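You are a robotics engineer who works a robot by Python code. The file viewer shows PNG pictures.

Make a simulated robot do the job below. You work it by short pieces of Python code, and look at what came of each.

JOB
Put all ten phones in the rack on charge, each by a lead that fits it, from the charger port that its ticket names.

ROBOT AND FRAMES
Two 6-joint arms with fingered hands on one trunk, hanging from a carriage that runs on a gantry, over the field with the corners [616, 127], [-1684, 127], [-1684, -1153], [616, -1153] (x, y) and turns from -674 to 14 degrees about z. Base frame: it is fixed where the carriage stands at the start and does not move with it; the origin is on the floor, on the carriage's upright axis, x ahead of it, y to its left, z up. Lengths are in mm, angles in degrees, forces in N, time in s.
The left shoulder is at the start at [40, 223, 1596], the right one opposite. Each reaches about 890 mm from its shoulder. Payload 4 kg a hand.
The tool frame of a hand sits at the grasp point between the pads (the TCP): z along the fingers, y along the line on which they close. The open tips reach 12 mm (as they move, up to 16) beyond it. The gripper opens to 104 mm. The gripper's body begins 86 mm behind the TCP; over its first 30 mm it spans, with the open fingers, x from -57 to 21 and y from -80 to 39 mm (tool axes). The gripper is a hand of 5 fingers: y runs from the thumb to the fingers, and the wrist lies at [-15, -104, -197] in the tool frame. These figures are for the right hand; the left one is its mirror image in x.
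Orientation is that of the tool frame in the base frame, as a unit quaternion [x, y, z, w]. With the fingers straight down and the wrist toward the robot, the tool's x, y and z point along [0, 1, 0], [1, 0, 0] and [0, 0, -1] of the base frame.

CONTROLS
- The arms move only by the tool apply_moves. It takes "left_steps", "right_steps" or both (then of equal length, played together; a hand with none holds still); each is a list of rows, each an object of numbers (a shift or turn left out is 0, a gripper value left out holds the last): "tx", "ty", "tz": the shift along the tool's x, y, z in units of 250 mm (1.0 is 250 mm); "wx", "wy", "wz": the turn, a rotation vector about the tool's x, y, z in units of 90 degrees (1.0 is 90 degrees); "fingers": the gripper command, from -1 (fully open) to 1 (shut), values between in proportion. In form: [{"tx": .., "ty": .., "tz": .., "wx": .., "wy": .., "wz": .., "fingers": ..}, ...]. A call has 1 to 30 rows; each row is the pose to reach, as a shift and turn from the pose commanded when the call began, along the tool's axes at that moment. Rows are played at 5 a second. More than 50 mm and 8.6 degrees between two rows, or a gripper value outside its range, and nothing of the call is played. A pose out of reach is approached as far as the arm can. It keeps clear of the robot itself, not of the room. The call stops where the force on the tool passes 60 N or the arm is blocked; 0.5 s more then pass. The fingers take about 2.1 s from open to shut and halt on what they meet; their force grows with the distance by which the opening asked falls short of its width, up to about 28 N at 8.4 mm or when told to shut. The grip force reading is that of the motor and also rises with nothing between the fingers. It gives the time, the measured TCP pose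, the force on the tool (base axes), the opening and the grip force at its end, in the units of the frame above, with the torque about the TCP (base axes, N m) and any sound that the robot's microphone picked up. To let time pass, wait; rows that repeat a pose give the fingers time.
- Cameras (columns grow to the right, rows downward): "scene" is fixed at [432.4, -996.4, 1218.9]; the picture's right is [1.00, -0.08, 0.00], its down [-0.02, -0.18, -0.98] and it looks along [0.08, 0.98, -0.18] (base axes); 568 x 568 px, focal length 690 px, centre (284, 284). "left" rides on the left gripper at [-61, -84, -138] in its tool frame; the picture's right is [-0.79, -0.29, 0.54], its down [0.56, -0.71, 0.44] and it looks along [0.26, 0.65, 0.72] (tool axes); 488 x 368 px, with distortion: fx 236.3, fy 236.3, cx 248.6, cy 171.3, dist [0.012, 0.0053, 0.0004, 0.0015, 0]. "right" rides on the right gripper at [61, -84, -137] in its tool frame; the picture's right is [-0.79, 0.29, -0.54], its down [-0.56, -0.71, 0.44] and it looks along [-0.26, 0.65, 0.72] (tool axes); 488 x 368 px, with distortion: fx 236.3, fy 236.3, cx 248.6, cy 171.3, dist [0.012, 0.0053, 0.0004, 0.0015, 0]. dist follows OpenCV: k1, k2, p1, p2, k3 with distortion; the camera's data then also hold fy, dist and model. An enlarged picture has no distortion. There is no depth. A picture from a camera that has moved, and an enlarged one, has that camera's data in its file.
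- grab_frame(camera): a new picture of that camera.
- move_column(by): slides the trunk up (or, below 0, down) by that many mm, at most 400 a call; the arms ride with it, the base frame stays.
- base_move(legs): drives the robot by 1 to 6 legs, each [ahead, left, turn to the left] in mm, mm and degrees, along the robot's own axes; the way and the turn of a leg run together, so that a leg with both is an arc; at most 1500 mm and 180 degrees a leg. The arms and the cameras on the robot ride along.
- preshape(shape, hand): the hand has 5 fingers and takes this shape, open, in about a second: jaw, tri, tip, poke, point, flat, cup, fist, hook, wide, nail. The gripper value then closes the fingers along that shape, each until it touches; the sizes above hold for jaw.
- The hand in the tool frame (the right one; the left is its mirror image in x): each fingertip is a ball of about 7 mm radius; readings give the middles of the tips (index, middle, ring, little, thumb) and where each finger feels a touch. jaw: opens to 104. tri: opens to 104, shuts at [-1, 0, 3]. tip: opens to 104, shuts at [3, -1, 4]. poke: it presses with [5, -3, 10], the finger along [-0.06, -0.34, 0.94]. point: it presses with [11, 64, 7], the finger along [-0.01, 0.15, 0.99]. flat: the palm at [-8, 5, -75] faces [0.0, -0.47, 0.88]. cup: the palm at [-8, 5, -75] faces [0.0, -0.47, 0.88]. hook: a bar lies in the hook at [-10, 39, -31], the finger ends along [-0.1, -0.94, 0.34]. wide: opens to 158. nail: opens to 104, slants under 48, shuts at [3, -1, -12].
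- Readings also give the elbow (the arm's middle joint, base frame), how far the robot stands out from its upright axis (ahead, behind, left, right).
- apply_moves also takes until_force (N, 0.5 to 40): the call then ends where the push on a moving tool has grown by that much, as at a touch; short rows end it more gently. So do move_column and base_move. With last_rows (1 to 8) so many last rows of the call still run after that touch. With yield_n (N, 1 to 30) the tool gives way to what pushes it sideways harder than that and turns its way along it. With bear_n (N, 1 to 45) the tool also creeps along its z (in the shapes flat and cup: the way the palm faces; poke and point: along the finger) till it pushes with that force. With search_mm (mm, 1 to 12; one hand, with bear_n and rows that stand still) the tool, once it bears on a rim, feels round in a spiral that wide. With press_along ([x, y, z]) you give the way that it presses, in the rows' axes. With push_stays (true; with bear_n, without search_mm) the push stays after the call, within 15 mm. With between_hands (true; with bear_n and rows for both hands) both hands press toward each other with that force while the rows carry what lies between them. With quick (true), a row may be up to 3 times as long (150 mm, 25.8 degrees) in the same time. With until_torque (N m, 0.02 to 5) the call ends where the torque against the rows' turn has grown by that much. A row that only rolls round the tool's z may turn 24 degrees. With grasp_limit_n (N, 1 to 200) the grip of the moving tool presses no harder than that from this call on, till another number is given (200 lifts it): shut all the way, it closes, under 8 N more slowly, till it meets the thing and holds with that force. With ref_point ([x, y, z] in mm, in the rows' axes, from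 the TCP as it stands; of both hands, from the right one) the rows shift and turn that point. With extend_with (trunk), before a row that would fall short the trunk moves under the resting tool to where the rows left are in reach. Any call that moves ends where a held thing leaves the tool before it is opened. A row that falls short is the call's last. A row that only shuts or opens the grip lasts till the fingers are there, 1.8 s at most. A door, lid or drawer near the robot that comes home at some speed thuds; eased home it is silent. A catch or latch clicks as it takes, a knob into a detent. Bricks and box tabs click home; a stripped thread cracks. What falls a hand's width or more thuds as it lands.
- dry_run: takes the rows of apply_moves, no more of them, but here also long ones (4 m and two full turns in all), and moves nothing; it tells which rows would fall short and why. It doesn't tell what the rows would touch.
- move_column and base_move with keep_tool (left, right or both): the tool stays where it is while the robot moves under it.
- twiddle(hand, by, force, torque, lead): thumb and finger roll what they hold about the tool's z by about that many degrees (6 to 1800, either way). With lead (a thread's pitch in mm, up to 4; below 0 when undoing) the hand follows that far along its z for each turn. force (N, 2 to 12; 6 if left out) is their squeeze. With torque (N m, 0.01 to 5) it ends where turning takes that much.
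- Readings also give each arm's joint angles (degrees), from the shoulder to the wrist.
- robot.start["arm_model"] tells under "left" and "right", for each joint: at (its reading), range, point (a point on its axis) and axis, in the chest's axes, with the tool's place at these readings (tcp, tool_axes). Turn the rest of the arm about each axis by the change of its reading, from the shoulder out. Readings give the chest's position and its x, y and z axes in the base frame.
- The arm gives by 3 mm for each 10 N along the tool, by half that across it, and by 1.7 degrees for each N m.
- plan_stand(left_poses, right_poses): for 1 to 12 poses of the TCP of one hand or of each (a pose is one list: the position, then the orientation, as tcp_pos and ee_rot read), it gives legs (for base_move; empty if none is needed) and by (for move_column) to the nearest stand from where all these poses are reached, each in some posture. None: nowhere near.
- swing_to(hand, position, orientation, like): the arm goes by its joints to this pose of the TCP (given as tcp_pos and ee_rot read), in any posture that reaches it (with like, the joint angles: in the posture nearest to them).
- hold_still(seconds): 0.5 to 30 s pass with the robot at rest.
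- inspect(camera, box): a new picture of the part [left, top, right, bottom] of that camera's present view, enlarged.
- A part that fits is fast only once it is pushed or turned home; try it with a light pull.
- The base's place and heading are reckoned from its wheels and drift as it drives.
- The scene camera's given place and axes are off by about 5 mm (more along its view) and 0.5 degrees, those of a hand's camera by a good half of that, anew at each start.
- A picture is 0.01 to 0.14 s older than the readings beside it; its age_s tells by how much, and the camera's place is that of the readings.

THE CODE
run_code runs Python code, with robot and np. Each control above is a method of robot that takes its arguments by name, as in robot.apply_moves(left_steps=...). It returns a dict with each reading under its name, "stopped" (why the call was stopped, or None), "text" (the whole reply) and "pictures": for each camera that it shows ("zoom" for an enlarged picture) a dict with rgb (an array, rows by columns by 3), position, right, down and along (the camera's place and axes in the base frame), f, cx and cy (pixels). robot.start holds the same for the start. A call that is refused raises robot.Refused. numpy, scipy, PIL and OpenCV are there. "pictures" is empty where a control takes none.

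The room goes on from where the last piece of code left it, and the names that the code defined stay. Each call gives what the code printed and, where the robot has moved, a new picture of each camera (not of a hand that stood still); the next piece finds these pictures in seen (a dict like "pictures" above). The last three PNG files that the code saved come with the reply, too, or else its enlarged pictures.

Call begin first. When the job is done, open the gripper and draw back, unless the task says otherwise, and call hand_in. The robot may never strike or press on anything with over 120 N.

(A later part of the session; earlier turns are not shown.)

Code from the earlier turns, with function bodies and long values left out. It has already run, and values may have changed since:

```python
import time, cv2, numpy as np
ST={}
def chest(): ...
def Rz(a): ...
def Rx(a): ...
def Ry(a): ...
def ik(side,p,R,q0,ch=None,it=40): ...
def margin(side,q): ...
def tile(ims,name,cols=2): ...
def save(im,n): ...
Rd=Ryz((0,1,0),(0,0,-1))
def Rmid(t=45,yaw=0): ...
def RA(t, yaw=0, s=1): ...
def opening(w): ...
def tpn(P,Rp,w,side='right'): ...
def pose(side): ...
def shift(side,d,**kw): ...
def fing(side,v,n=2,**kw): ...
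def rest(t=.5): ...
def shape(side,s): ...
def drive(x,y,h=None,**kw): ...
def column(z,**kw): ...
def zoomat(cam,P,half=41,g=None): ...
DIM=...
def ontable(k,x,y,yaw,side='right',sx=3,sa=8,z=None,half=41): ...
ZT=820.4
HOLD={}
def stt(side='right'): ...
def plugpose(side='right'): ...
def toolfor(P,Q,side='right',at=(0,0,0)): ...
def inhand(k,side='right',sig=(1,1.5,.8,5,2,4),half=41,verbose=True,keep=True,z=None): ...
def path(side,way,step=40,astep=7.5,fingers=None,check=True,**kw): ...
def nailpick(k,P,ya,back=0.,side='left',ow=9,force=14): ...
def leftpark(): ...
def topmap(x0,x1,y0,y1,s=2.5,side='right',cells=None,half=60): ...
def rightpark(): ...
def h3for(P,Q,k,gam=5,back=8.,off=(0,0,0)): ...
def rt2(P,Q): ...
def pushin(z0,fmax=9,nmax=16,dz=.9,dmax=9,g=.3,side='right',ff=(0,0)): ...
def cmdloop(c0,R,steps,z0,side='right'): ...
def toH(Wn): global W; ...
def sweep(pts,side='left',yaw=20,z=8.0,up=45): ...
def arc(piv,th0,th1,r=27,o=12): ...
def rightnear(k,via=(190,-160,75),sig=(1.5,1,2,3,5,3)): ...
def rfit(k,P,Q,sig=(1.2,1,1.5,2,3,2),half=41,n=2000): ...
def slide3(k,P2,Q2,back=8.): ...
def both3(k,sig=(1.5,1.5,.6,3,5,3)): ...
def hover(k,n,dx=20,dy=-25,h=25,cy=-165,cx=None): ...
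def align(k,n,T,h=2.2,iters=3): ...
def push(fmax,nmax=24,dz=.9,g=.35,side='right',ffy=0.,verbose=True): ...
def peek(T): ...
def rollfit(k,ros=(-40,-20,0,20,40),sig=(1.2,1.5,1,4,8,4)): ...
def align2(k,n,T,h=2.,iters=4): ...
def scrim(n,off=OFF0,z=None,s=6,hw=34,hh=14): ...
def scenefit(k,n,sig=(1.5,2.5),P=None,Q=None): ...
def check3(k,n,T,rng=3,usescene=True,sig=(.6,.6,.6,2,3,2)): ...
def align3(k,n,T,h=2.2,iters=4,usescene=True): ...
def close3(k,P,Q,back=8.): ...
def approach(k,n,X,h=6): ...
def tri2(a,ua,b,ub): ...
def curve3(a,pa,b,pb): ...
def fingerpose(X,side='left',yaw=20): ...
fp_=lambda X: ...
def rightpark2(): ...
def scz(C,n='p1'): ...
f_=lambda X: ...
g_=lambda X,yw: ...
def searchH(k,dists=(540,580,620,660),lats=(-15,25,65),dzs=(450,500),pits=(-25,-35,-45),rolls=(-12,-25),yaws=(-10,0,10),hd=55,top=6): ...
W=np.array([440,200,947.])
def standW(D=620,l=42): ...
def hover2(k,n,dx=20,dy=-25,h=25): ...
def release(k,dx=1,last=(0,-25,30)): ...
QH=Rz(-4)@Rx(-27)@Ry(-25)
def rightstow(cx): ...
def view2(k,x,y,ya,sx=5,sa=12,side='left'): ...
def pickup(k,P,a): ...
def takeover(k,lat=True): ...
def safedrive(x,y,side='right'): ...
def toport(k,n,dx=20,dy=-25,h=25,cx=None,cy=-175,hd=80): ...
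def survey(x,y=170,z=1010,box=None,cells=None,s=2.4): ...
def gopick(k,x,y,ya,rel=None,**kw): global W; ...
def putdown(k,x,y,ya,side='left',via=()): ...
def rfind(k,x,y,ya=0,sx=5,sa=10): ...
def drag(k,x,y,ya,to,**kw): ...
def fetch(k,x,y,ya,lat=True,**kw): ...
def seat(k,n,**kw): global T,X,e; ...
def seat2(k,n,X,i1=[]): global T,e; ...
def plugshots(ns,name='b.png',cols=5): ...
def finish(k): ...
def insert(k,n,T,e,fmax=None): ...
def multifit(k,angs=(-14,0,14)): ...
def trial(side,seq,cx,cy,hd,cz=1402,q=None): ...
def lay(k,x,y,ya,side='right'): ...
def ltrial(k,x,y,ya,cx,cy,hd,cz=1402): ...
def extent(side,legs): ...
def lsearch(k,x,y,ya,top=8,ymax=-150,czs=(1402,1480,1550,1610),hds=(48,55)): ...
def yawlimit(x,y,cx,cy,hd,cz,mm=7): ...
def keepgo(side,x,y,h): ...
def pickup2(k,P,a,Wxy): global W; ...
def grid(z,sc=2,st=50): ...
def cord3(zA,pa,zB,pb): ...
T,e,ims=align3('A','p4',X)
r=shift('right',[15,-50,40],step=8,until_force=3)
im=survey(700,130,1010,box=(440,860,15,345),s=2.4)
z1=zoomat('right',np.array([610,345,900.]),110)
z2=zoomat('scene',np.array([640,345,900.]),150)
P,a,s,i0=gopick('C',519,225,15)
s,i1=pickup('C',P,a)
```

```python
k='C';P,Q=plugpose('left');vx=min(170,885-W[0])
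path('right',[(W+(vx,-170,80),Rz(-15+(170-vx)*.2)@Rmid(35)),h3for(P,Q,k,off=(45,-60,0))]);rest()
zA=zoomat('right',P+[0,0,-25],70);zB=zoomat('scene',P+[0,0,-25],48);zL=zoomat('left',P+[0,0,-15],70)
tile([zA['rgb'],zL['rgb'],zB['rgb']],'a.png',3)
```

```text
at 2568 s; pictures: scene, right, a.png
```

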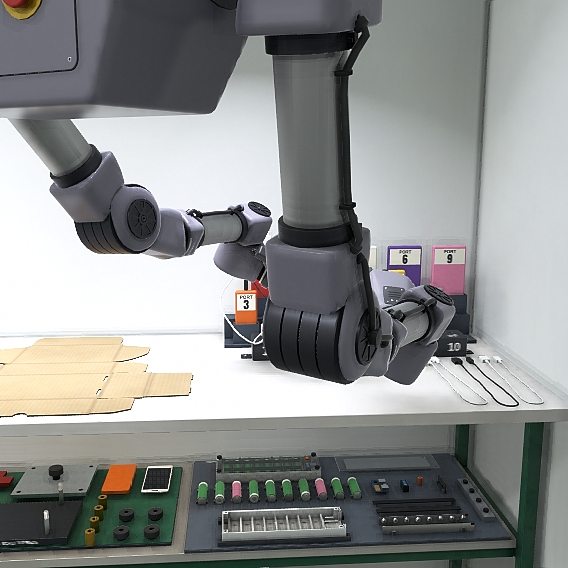

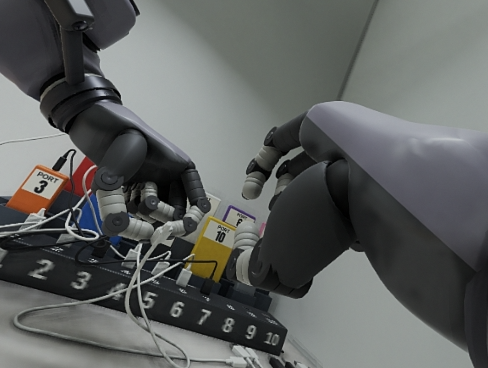

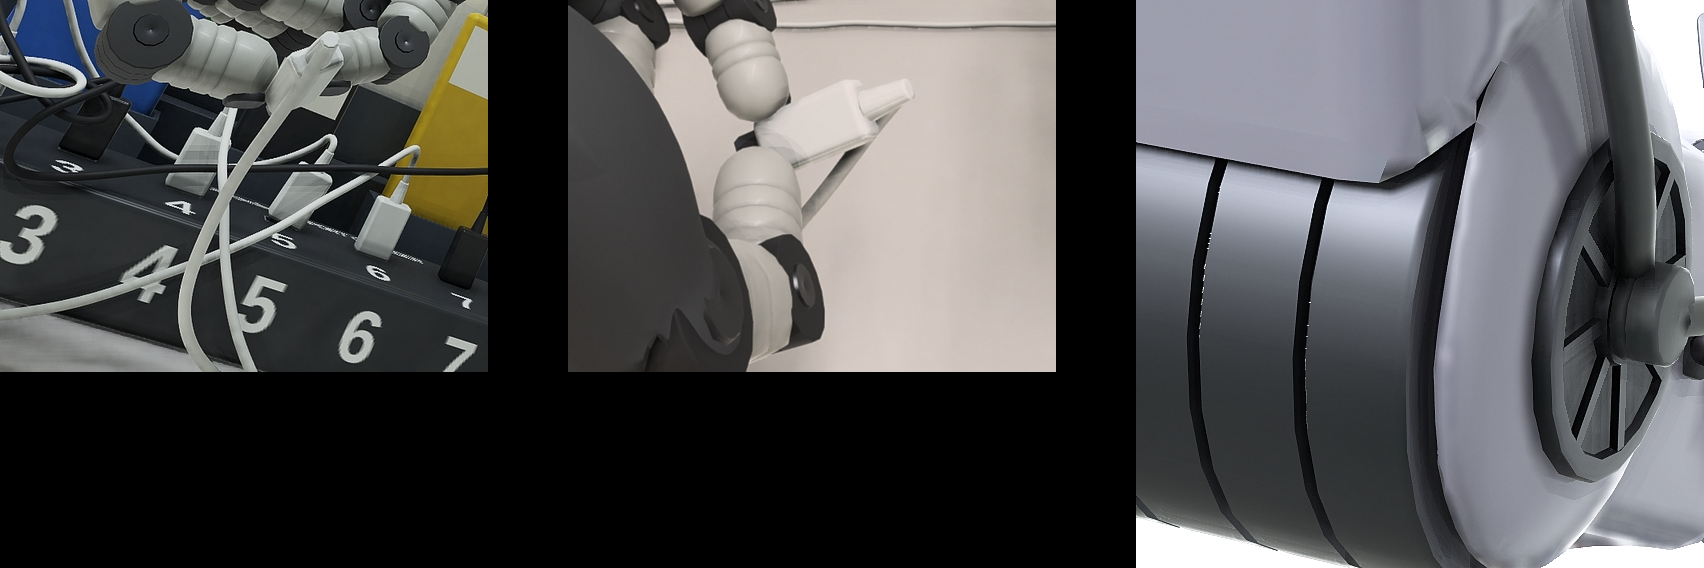

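```python
pa=np.array([(328,42),(290,105),(250,155),(210,215),(188,280)],float);t=np.r_[0,np.cumsum(np.linalg.norm(np.diff(pa,axis=0),axis=1))];u=np.linspace(0,t[-1],300);A=np.c_[np.interp(u,t,pa[:,0]),np.interp(u,t,pa[:,1])]
P2,Q2,i1=rfit(k,P,Q,sig=(1.5,1.2,2,3,8,3),n=3000)
for b in[(330,112),(305,140),(282,165),(260,192),(240,215)]:
    r=[tri2(zA,a,zL,b) for a in A];j=int(np.argmin([x[1] for x in r]));print(b,r[j],(Q2.T@(r[j][0]-P2)).round(1))
save(i1,'a.png')
```

```text
R 0.34 [ 1.79 -0.15 -0.28 -2.06 -1.32  1.12] rtips [[44.4, -71.0, 14.5], [39.8, -69.7, -17.5]]
(330, 112) (array([619.6, 149.4, 943.4]), np.float64(0.0)) [ -1.3 -16.8  -3. ]
(305, 140) (array([619.9, 154. , 936.1]), np.float64(0.0)) [-2.6 -9.4 -7.1]
(282, 165) (array([619.8, 158.5, 929.7]), np.float64(0.0)) [ -4.1  -2.4 -10.4]
(260, 192) (array([619.2, 163. , 922.9]), np.float64(0.0)) [ -6.2   4.6 -14. ]
(240, 215) (array([618.9, 167.3, 916.5]), np.float64(0.0)) [ -7.9  11.4 -17.3]
at 2568 s; pictures: a.png
```

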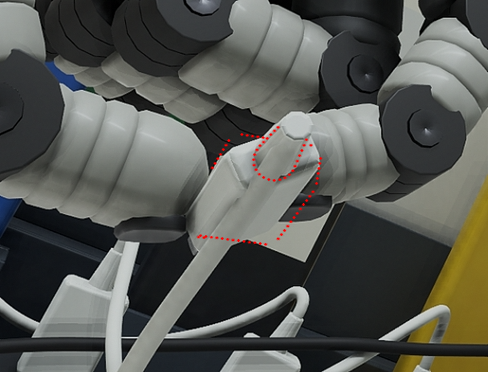

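```python
path('right',[(W+(190,-190,80),Rz(-15)@Rmid(35))])
P,Q=plugpose('left');HL0=HOLD['left']
for pit in(20,45,70,90):
    w=toolfor(W+[0,-15,0],Rx(pit),'left');q,e,Pj=ik('left',*w,np.array(ST['left_joint angles']),chest());print(pit,round(e,1),round(margin('left',q)),q.round(),Pj.round()[-3:].tolist())
```

```text
20 30.1 0 [ 15. -23.   0.  82.   4. -47. -52.] [[375.0, -97.0, 1087.0], [461.0, 105.0, 1087.0], [501.0, 127.0, 1056.0]]
45 81.5 0 [  6. -23.   0.  84.   3. -25. -78.] [[348.0, -133.0, 1064.0], [431.0, 69.0, 1040.0], [469.0, 102.0, 1020.0]]
70 40.8 0 [   2.  -23.    0.   85.   59.  -11. -147.] [[333.0, -154.0, 1054.0], [450.0, 18.0, 983.0], [491.0, 54.0, 979.0]]
90 206.9 0 [   3.  -17.    0.   75.  137.  -24. -172.] [[305.0, -134.0, 1026.0], [476.0, -15.0, 958.0], [517.0, 20.0, 967.0]]
at 2570 s; pictures: scene, right
```

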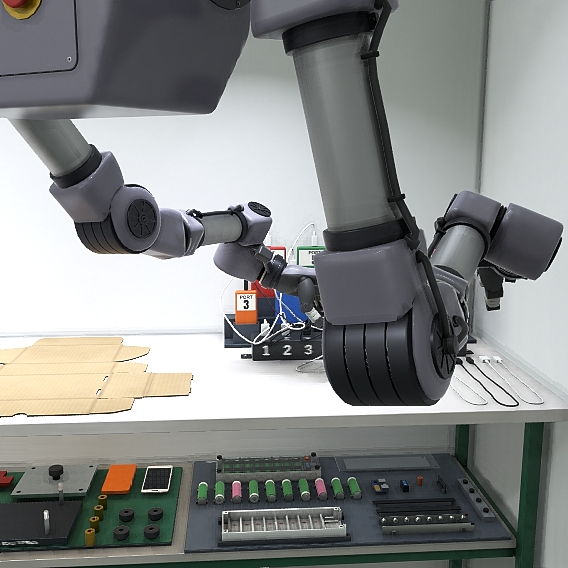

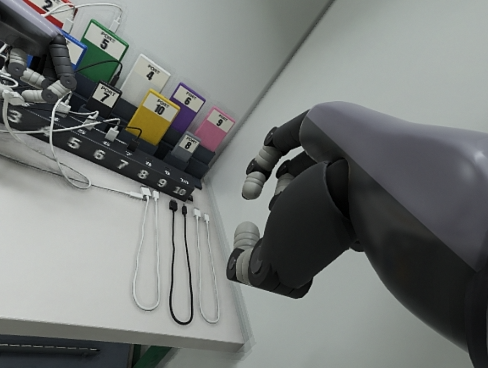

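```python
q=np.array(ST['left_joint angles']);seq=[]
for pos,ya,pit in[((570,160,945),15,-5),((510,150,955),35,20),((450,140,970),55,45),((430,130,980),70,60)]:
    w=toolfor(np.array(pos,float),Rz(ya)@Rx(pit),'left');seq.append(w);q,e,Pj=ik('left',*w,q,chest());print(pos,round(e,1),round(margin('left',q)),q.round(),Pj.round()[-3:].tolist())
print(pose('right')[0])
```

```text
(570, 160, 945) 0.3 5 [ 15. -18.   0.  88.   8. -60. -23.] [[350.0, -71.0, 1086.0], [427.0, 133.0, 1105.0], [466.0, 150.0, 1069.0]]
(510, 150, 955) 81.9 0 [ -1. -23.   0.  95. -39. -36. -11.] [[321.0, -159.0, 1063.0], [384.0, 48.0, 1094.0], [401.0, 92.0, 1066.0]]
(450, 140, 970) 67.9 0 [  -7.  -23.    0.   86. -105.  -39.   42.] [[299.0, -201.0, 1038.0], [421.0, -20.0, 1059.0], [418.0, 33.0, 1046.0]]
(430, 130, 980) 67.8 0 [  -2.  -23.    0.   74. -120.  -63.   49.] [[320.0, -185.0, 1029.0], [469.0, -24.0, 1030.0], [449.0, 27.0, 1028.0]]
[ 811.74  -24.68 1020.37]
at 2570 s; pictures: none, as the robot has not moved
```

```python
rightpark()
q=np.array(ST['left_joint angles']);seq=[]
for pos,ya,pit in[((560,170,925),15,-15),((490,180,900),45,-10),((440,190,875),80,-5)]:
    w=toolfor(np.array(pos,float),Rz(ya)@Rx(pit),'left');seq.append(w);q,e,Pj=ik('left',*w,q,chest());print(pos,round(e,1),round(margin('left',q)),q.round())
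path('left',seq,step=15,astep=5);rest();stt('left')
P,Q=plugpose('left');zL=zoomat('left',P,70);zB=zoomat('scene',P+[60,0,0],90);tile([zL['rgb'],zB['rgb']],'a.png',2)
```

```text
(560, 170, 925) 0.0 12 [ 18. -11.   0.  82.  21. -62. -18.]
(490, 180, 900) 0.0 8 [  4. -15.   0.  90. -10. -45.  11.]
(440, 190, 875) 0.0 5 [  1. -18.   0.  78. -59. -45.  70.]
Traceback (most recent call last):
  File "code279", line 5, in <module>
    path('left',seq,step=15,astep=5);rest();stt('left')
    ~~~~^^^^^^^^^^^^^^^^^^^^^^^^^^^^
  File "code61", line 6, in path
    if 'every row is in reach' not in r['text']: raise RuntimeError('dry: '+r['text'].split('\n')[0][:200])
                                                 ^^^^^^^^^^^^^^^^^^^^^^^^^^^^^^^^^^^^^^^^^^^^^^^^^^^^^^^^^^
RuntimeError: dry: left hand would fall short: row 5, 6, 7, 8, 9, 10, 11, 12, 13, 14 (row 5: the arm would meet the robot's body; short by 15.0 mm and 6.0 degrees; another posture of the arm reaches the last pose; with
at 2571 s; pictures: scene, right
```

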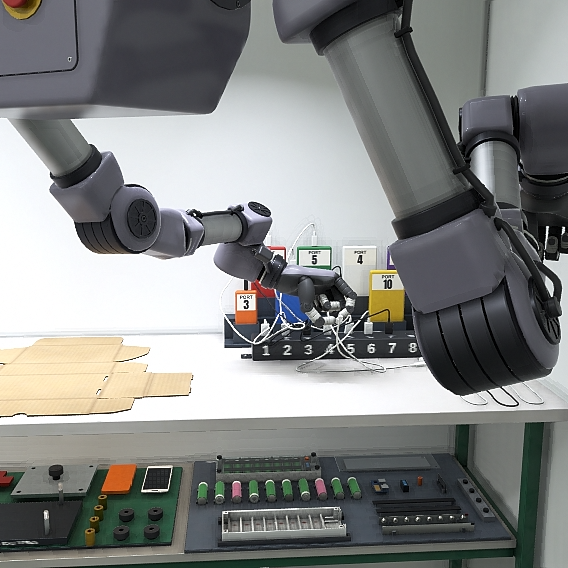

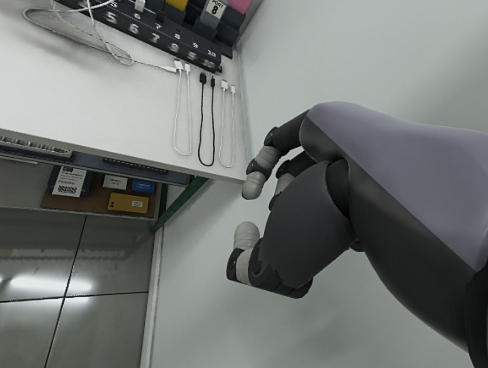

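```python
rightpark2();keepgo('left',400,-370,55)
q=np.array(ST['left_joint angles']);seq=[]
for pos,ya,pit in[((560,170,925),15,-15),((490,180,900),45,-10),((440,190,875),80,-5)]:
    w=toolfor(np.array(pos,float),Rz(ya)@Rx(pit),'left');seq.append(w);q,e,Pj=ik('left',*w,q,chest());print(pos,round(e,1),round(margin('left',q)),q.round())
path('left',seq,step=15,astep=5);rest();stt('left')
P,Q=plugpose('left');zL=zoomat('left',P,70);zB=zoomat('scene',P+[60,0,0],90);tile([zL['rgb'],zB['rgb']],'a.png',2)
```

```text
margin 19 tool moved 1.8
(560, 170, 925) 0.0 27 [ 10.   4.   0.  93.  35. -66. -17.]
(490, 180, 900) 0.0 24 [ -3.   1.   0. 100.   6. -48.  12.]
(440, 190, 875) 0.0 17 [ -6.  -6.   0.  90. -42. -46.  62.]
F [-0.6, 1.0, -0.4] w 4.7 gf 8.7 touch i---t tipz [883.5, 880.2]
at 2581 s; pictures: scene, right, left, a.png
```

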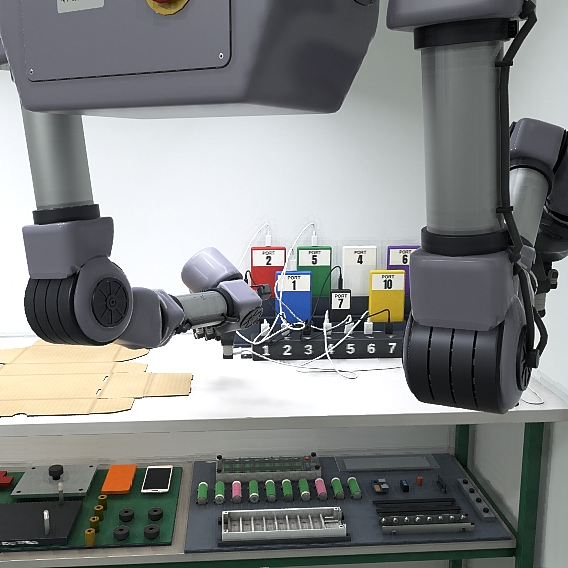

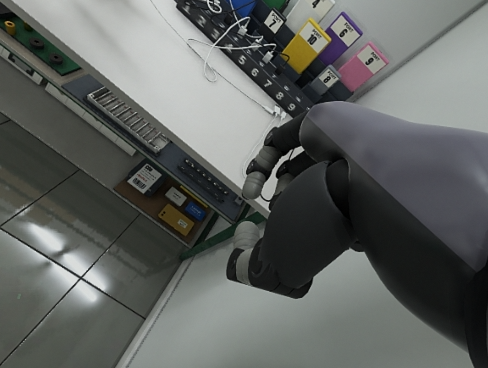

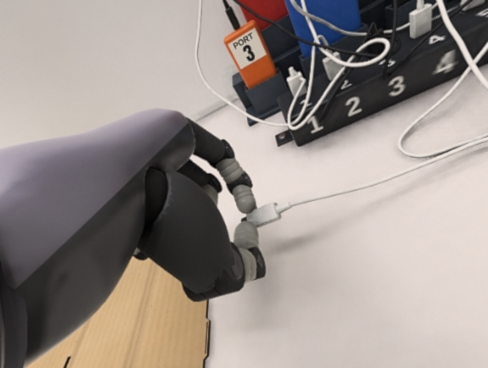

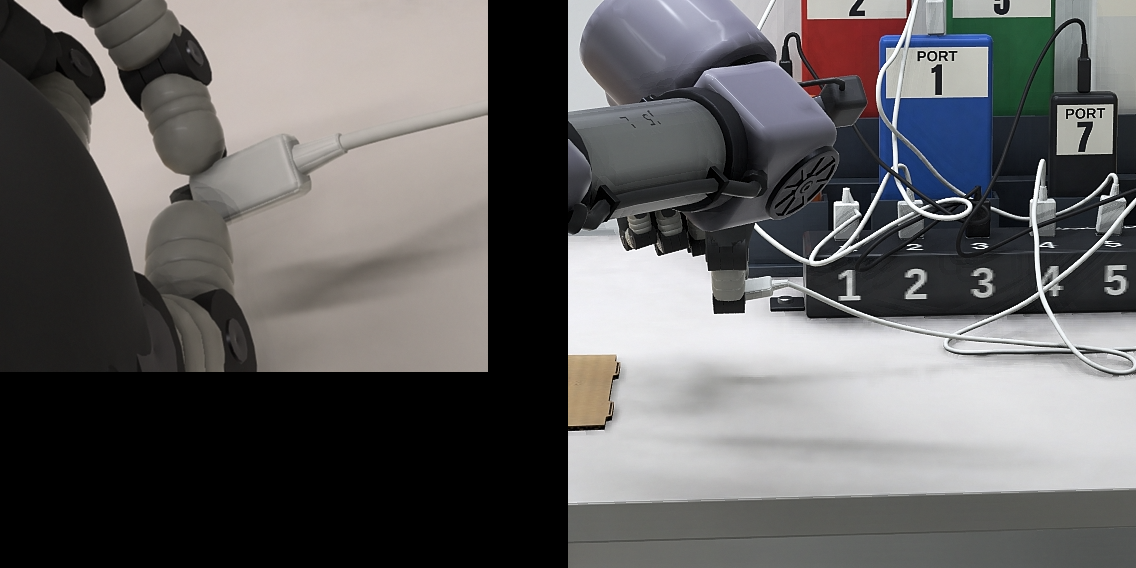

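```python
z,im=inhand('C','left',sig=(1,1.5,.8,5,4,4))
lay('C',455,185,65,'left')
P,a,s,i0=view2('C',455,185,65,sx=7,sa=15);tile([im,i0],'a.png',2)
```

```text
fit 0.39 moved [ 0.48 -0.39  0.23 -4.76  0.94  3.99] sd [0.5 0.4 0.6 0.6 1.6 0.6] tips in plug [9.6 7.9 7.9] [-11.7   9.4   4.2]
F [0.2, -0.1, -0.5] w 5.5 gf 9.2 touch i---t tipz [834.9, 831.3]
C [454.5 188.  823.6] 67.7 0.64
at 2591 s; pictures: scene, left, a.png
```

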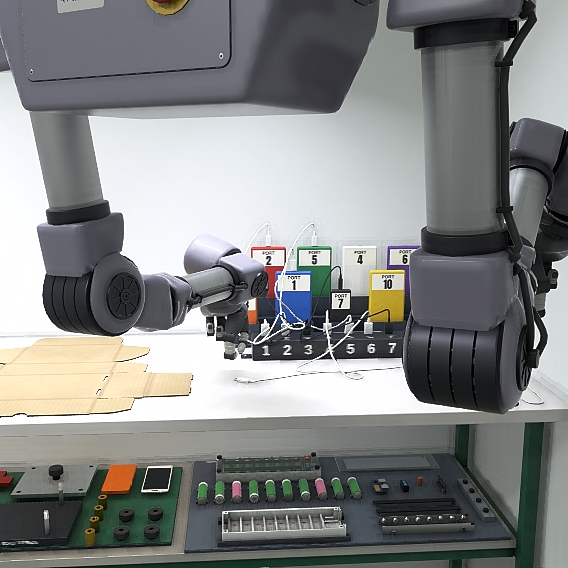

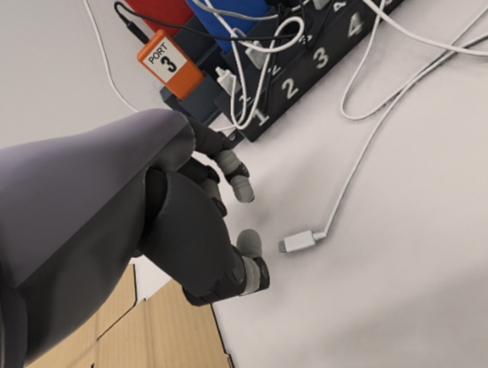

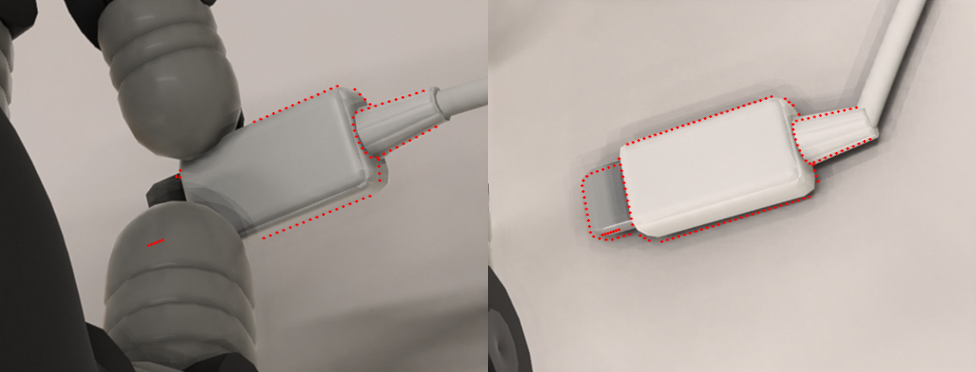

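```python
nailpick('C',P,a,back=-6.3,force=9)
P,Q=plugpose('left')
way=[toolfor(P+[0,-5,35],Q,'left'),toolfor(np.array([490,120,960.]),Rz(50),'left'),toolfor(np.array([580,40,1060.]),Rz(15),'left')]
path('left',way,step=15,astep=5);rest();stt('left')
z,im=inhand('C','left',sig=(1,1.5,.8,5,4,4));zB=zoomat('scene',np.array([620,200,960.]),170);tile([im,zB['rgb']],'a.png',2)
```

```text
F [-0.6, -0.4, 0.3] w 20.3 gf 0.0 touch ----t tipz [828.0, 827.8]
F [-0.6, -1.1, 5.2] w 8.5 gf 4.6 touch i---t tipz [826.0, 826.7]
F [-0.2, 0.3, 0.8] w 6.2 gf 8.2 touch i---t tipz [841.1, 841.0]
Traceback (most recent call last):
  File "code282", line 4, in <module>
    path('left',way,step=15,astep=5);rest();stt('left')
    ~~~~^^^^^^^^^^^^^^^^^^^^^^^^^^^^
  File "code61", line 6, in path
    if 'every row is in reach' not in r['text']: raise RuntimeError('dry: '+r['text'].split('\n')[0][:200])
                                                 ^^^^^^^^^^^^^^^^^^^^^^^^^^^^^^^^^^^^^^^^^^^^^^^^^^^^^^^^^^
RuntimeError: dry: left hand would fall short: row 3, 4, 5, 6, 7, 8, 9 (row 3: the arm would meet the robot's body; short by 11.0 mm and 2.0 degrees; the last pose is in reach with the trunk moved by 100.0 mm; with exte
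at 2598 s; pictures: scene, left
```

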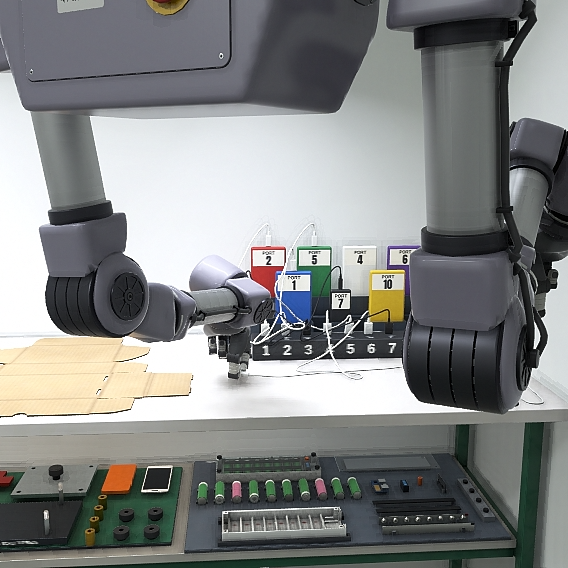

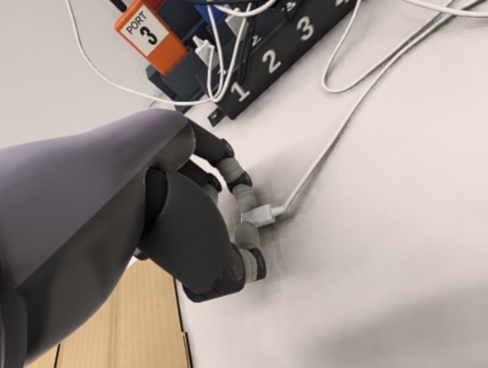

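```python
P,Q=plugpose('left')
path('left',[toolfor(P+[0,0,25],Q,'left'),toolfor(np.array([500,180,900.]),Rz(35),'left'),toolfor(np.array([570,120,935.]),Rz(5),'left')],step=15,astep=5)
column(1530);P,Q=plugpose('left');path('left',[toolfor(np.array([610,50,P[2]]),Rz(-5),'left')],step=15);rest();stt('left')
z,im=inhand('C','left',sig=(1,1.5,.8,5,4,4));zB=zoomat('scene',np.array([620,200,960.]),170);tile([im,zB['rgb']],'a.png',2);print(plugpose('left')[0])
```

```text
Traceback (most recent call last):
  File "code283", line 3, in <module>
    column(1530);P,Q=plugpose('left');path('left',[toolfor(np.array([610,50,P[2]]),Rz(-5),'left')],step=15);rest();stt('left')
                                      ~~~~^^^^^^^^^^^^^^^^^^^^^^^^^^^^^^^^^^^^^^^^^^^^^^^^^^^^^^^^^^^^^^^^^
  File "code61", line 6, in path
    if 'every row is in reach' not in r['text']: raise RuntimeError('dry: '+r['text'].split('\n')[0][:200])
                                                 ^^^^^^^^^^^^^^^^^^^^^^^^^^^^^^^^^^^^^^^^^^^^^^^^^^^^^^^^^^
RuntimeError: dry: left hand would fall short: row 1, 2, 3 (row 1: the arm would meet the robot's body; short by 21.0 mm and 3.0 degrees; another posture of the arm reaches the last pose; with extend_with the robot look
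at 2604 s; pictures: scene, right, left
```

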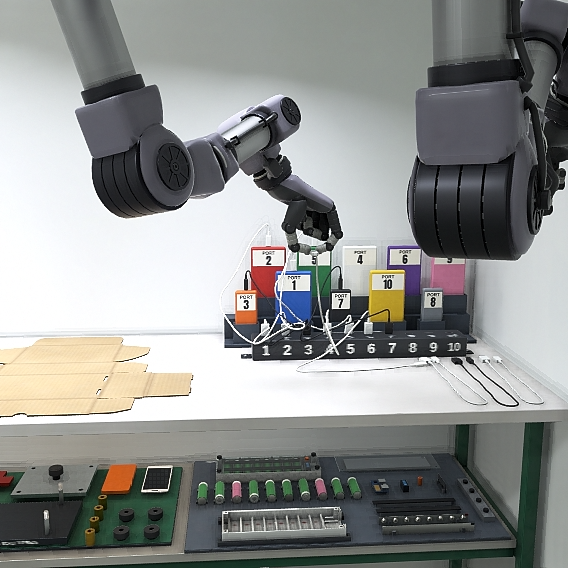

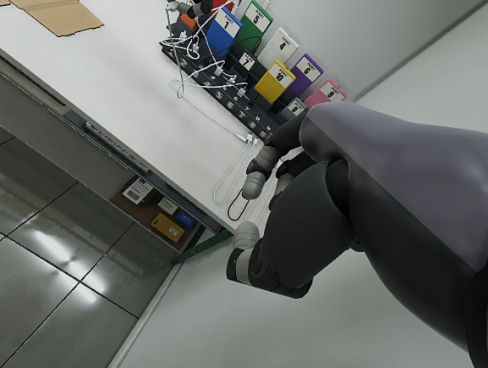

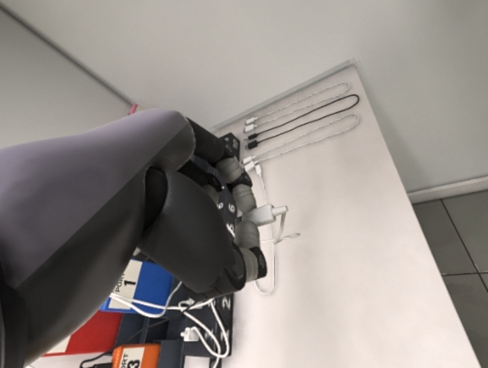

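```python
stt('left');z,im=inhand('C','left',sig=(1,1.5,.8,5,4,4));zB=zoomat('scene',np.array([610,200,940.]),110);zA=zoomat('right',np.array([610,220,920.]),70);tile([im,zA['rgb'],zB['rgb']],'a.png',3);print(plugpose('left')[0])
```

```text
F [0.6, -0.3, -0.3] w 5.9 gf 9.4 touch i---t tipz [1066.9, 1067.4]
fit 0.49 moved [-0.61 -0.09 -1.03  2.18 10.95 -0.36] sd [0.3 0.3 0.6 0.5 1.6 0.3] tips in plug [10.1  5.4  7.3] [-11.5   5.7   3.6]
[ 569.69  120.28 1062.01]
at 2605 s; pictures: a.png
```

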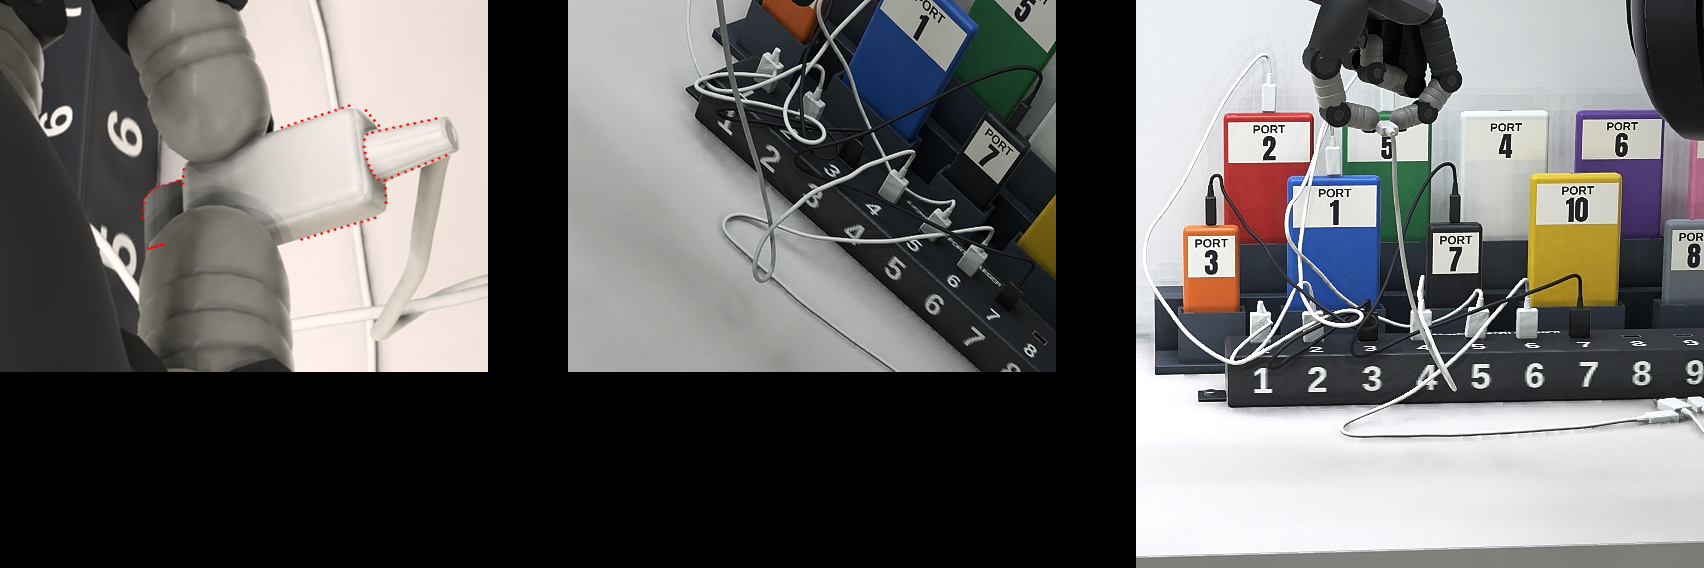

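```python
Wh=chest()[0]+Rz(55)@[605,22,0];Wh[2]=chest()[0][2]-460
path('left',[toolfor(Wh,Rz(-4)@Rx(-10)@Ry(-15),'left')],step=15,astep=5)
print(extent('right',[(465,-335,55)]))
drive(465,-335,55);column(1402)
W=chest()[0]+Rz(55)@[605,22,0];W[2]=chest()[0][2]-460
path('left',[toolfor(W,QH,'left')],step=15,astep=5);rest();stt('left')
z,im=inhand('C','left',sig=(1,1.5,.8,5,4,4));zL=zoomat('left',W,90);zA=zoomat('right',W+[-40,0,-40],70);tile([im,zL['rgb'],zA['rgb']],'a.png',3);print(W)
```

```text
[ 896. -116.]
F [0.2, -0.1, -1.1] w 5.6 gf 9.0 touch i---t tipz [951.0, 938.8]
fit 0.43 moved [-0.49  0.27 -0.46 -0.15  4.71 -2.17] sd [0.5 0.3 0.6 0.4 1.4 0.4] tips in plug [9.7 5.5 8.6] [-10.4   5.9   2.1]
[793.39 173.11 943.5 ]
at 2613 s; pictures: scene, right, left, a.png
```

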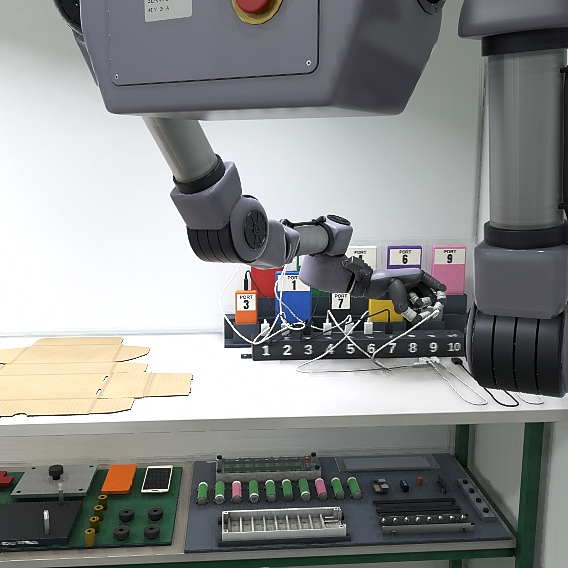

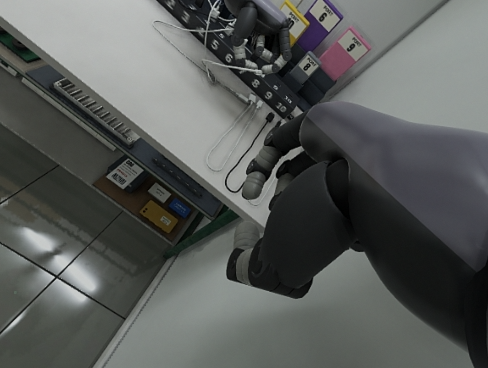

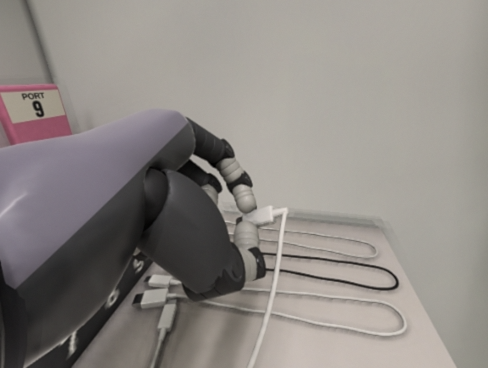

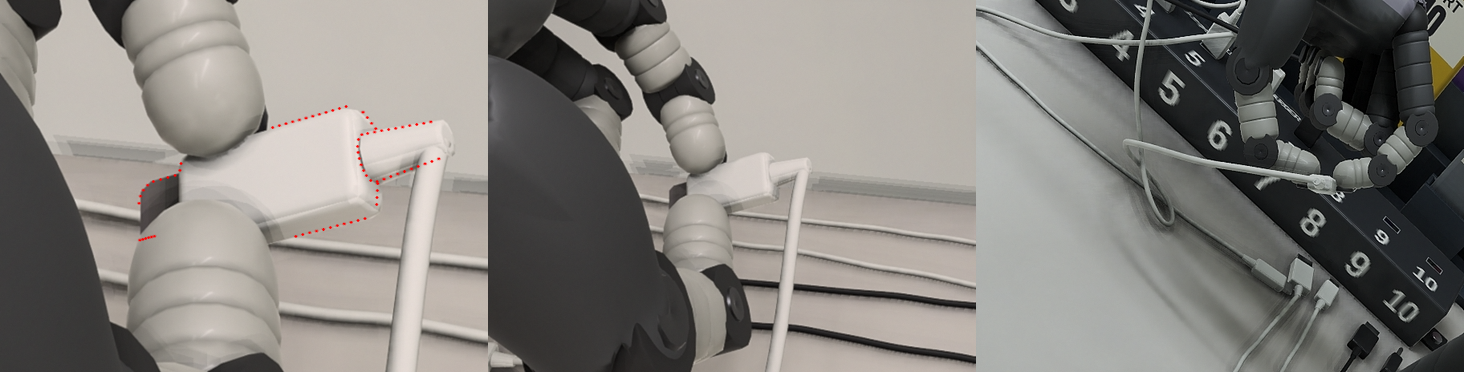

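```python
ims=takeover('C',True);tile(ims,'a.png',3)
```

```text
R 0.62 [  1.04   1.13   0.29   0.49 -16.43   0.37] rtips [[43.6, -23.5, 4.1], [30.9, -23.5, -25.7]]
Traceback (most recent call last):
  File "code286", line 1, in <module>
    ims=takeover('C',True);tile(ims,'a.png',3)
  File "code209", line 6, in takeover
    r=path('right',[h3for(P2,Q2,k,off=(0,-9 if lat else -25,0)),h3for(P2,Q2,k)],step=5,until_force=3);rest()
  File "code61", line 7, in path
    return _path2(side,way,step,astep,fingers,check,**kw)
RuntimeError: STOP stopped in row 9 (left hand): the held thing left the tool; the commanded pose is now the measured one
at 2619 s; pictures: scene, right, left, 3430_zoom.png
```

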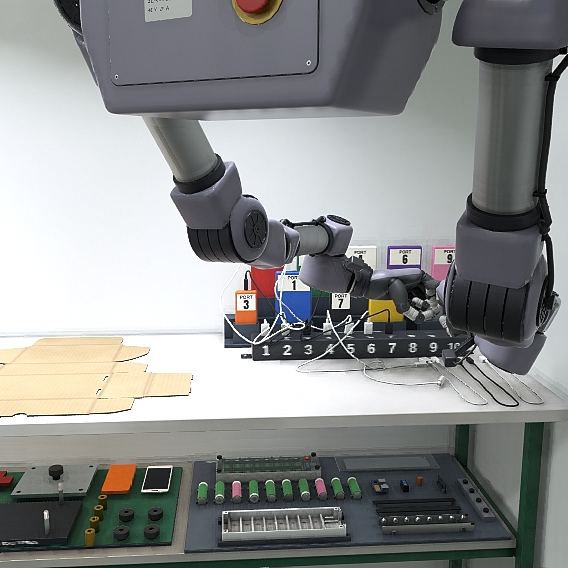

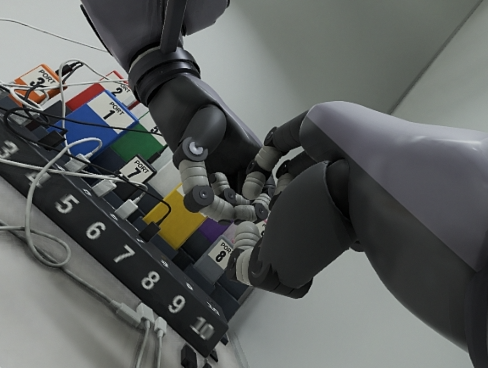

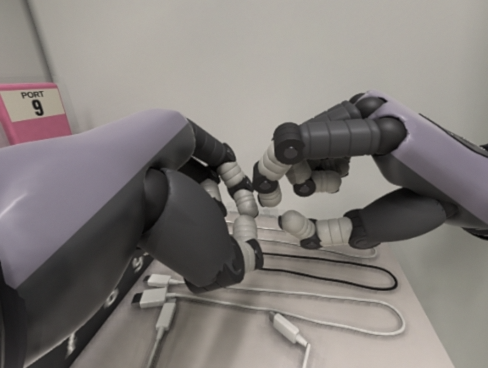

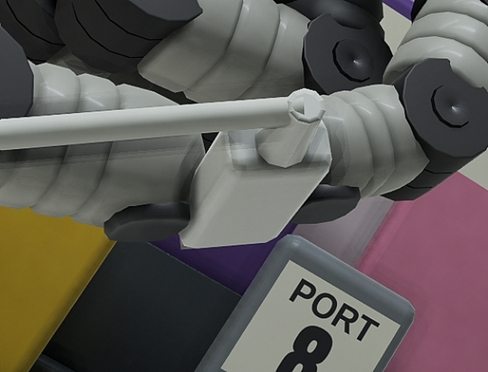

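```python
print(ST.get('heard'),ST['text'][-300:])
p,R=pose('right');path('right',[(p+[15,-60,20],R)],step=10)
fing('left',opening(21))
shift('left',[-40,10,30],step=10)
rightpark2()
im=topmap(620,920,15,330,2.8,'right',half=70);save(im,'a.png')
```

```text
snap [463.3, -337.1, 55.0]
stands out: [671.0, 94.0, 282.0, 284.0]
chest position: [464.3, -335.2, 1403.4]
chest axes: [[0.5717, 0.8205, 0.0], [-0.8205, 0.5717, 0.0], [0.0, 0.0001, 1.0]]
stops so far: 4
stopped in row 9 (left hand): the held thing left the tool; the commanded pose is now the measured one
at 2628 s; pictures: scene, right, left, a.png
```

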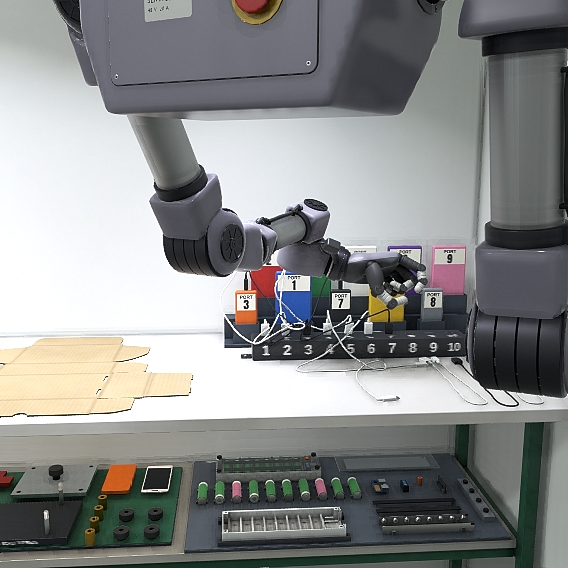

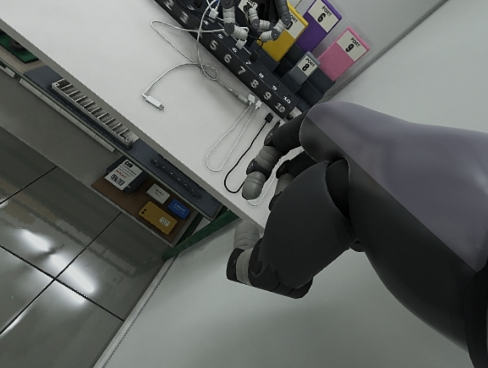

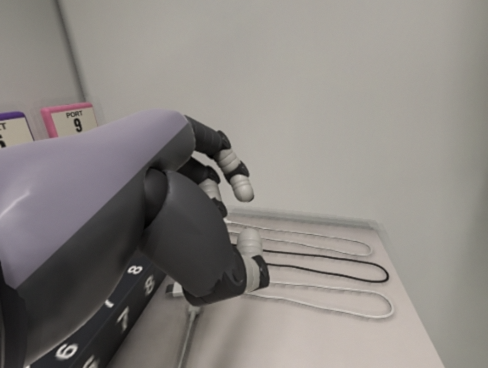

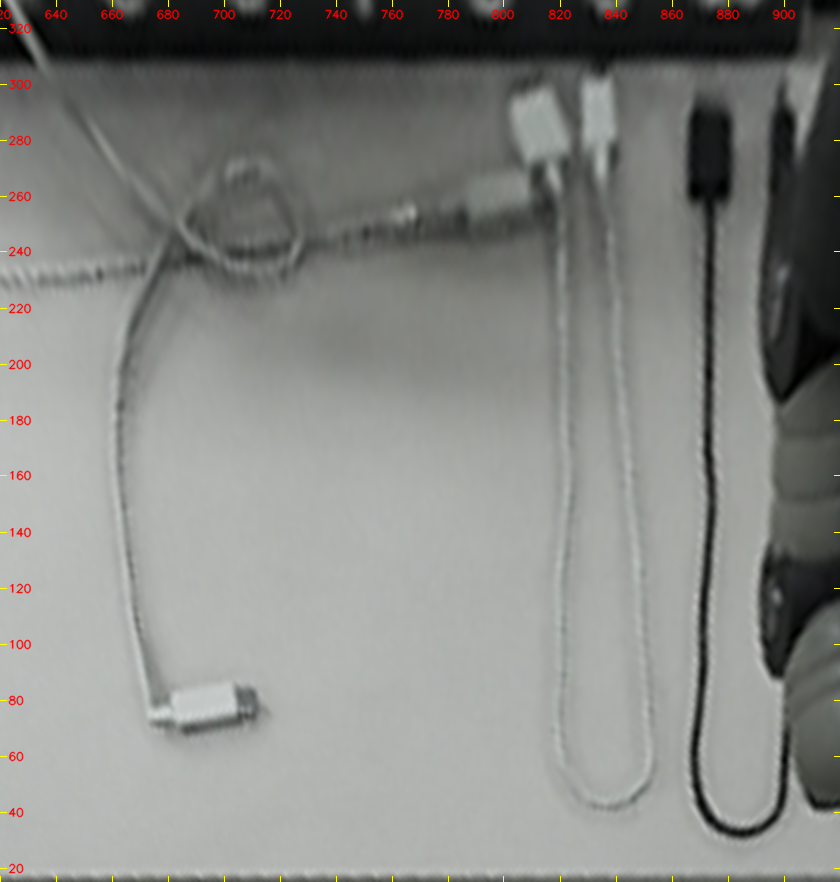

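```python
leftpark()
drive(380,-250,80)
def rpick(k,x,y,ya,rev=True,back=0.,sx=6,sa=12,force=8,ow=9):
    hy=ya+180 if rev else ya;w=DIM[k]['w']
    if ST['right_shape']!='nail': shape('right','nail')
    fing('right',opening(w+ow))
    p,R=pose('right')
    if p[2]<ZT+50: shift('right',[0,0,ZT+60-p[2]])
    path('right',[tpn(np.array([x,y,ZT+55])+Rz(hy)@[0,-28,0],RA(0,hy),w,'right')]);rest()
    P,a,s,im=ontable(k,x,y,ya,'right',sx=sx,sa=sa);print(k,P.round(1),round(a,1),round(s,2))
    if s<.45: save(im,'a.png');raise RuntimeError('plug not found')
    nailpick(k,P,a+180 if rev else a,back=back,side='right',ow=ow,force=force);return im
im=rpick('C',693,79,-85,force=6)
P,Q=plugpose('right')
path('right',[toolfor(P+[0,5,10],Q,'right'),toolfor(np.array([760,130,ZT+32]),Rz(130),'right'),toolfor(np.array([775,190,ZT+32]),Rz(165),'right'),toolfor(np.array([762,203,ZT+25]),Rz(183),'right')],step=15,astep=6);rest();stt('right')
P,Q=plugpose('right');z=zoomat('right',P,90);tile([im,z['rgb']],'a.png',2)
```

```text
C [692.9  78.5 823.6] -81.1 0.66
F [0.3, -0.1, 0.8] w 21.4 gf 0.2 touch ----t tipz [828.3, 828.2]
F [-0.6, -1.0, 3.0] w 8.1 gf 4.9 touch i---t tipz [828.0, 828.9]
F [0.1, 0.1, -0.2] w 7.1 gf 5.9 touch i---t tipz [842.5, 842.3]
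F [0.3, -0.3, 0.4] w 5.5 gf 6.4 touch i---t tipz [849.1, 847.9]
at 2649 s; pictures: scene, right, left, a.png
```

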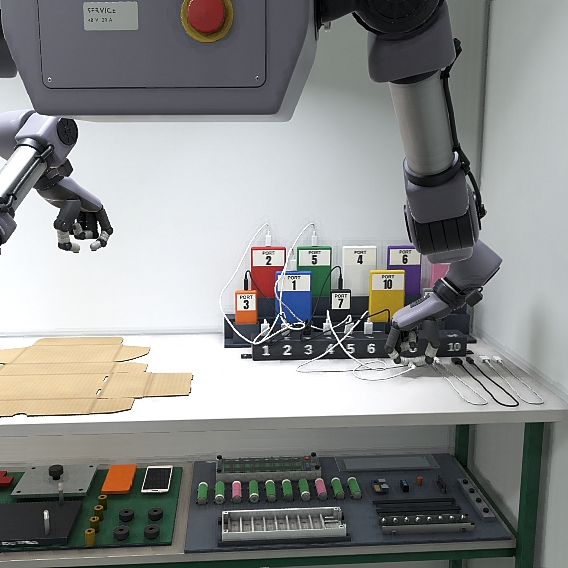

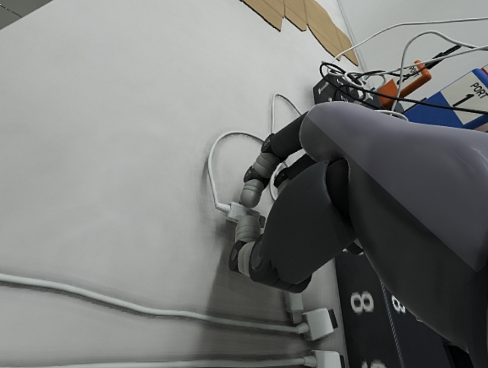

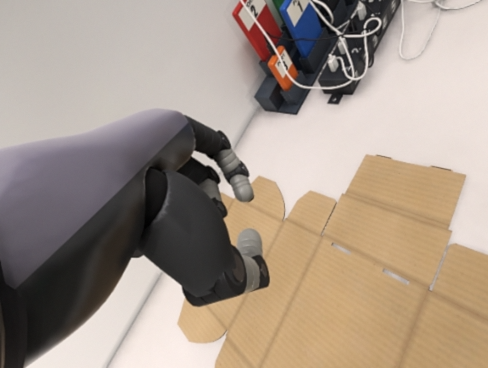

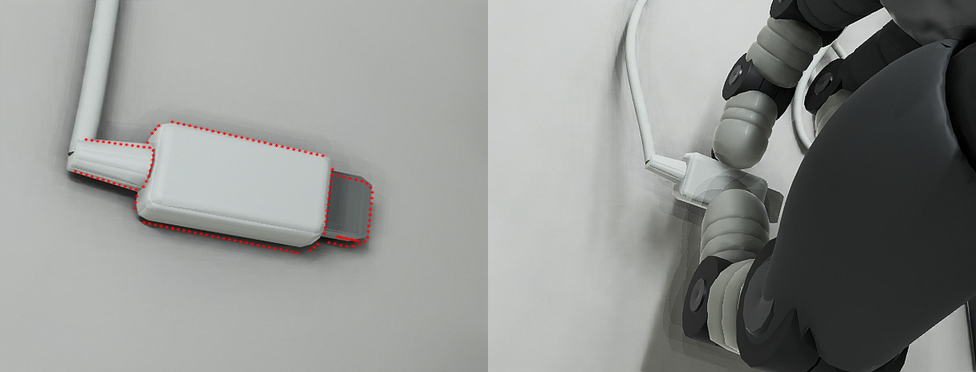

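```python
lay('C',762,203,183)
path('right',[(np.array([790,140,940.]),RA(0,130)),(np.array([800,130,1000.]),Rd)]);rest()
im=topmap(520,900,15,345,2.4,'right',half=70);save(im,'a.png')
```

```text
F [-0.1, -0.4, -0.4] w 4.9 gf 6.5 touch i---t tipz [831.6, 832.8]
at 2659 s; pictures: scene, right, a.png
```

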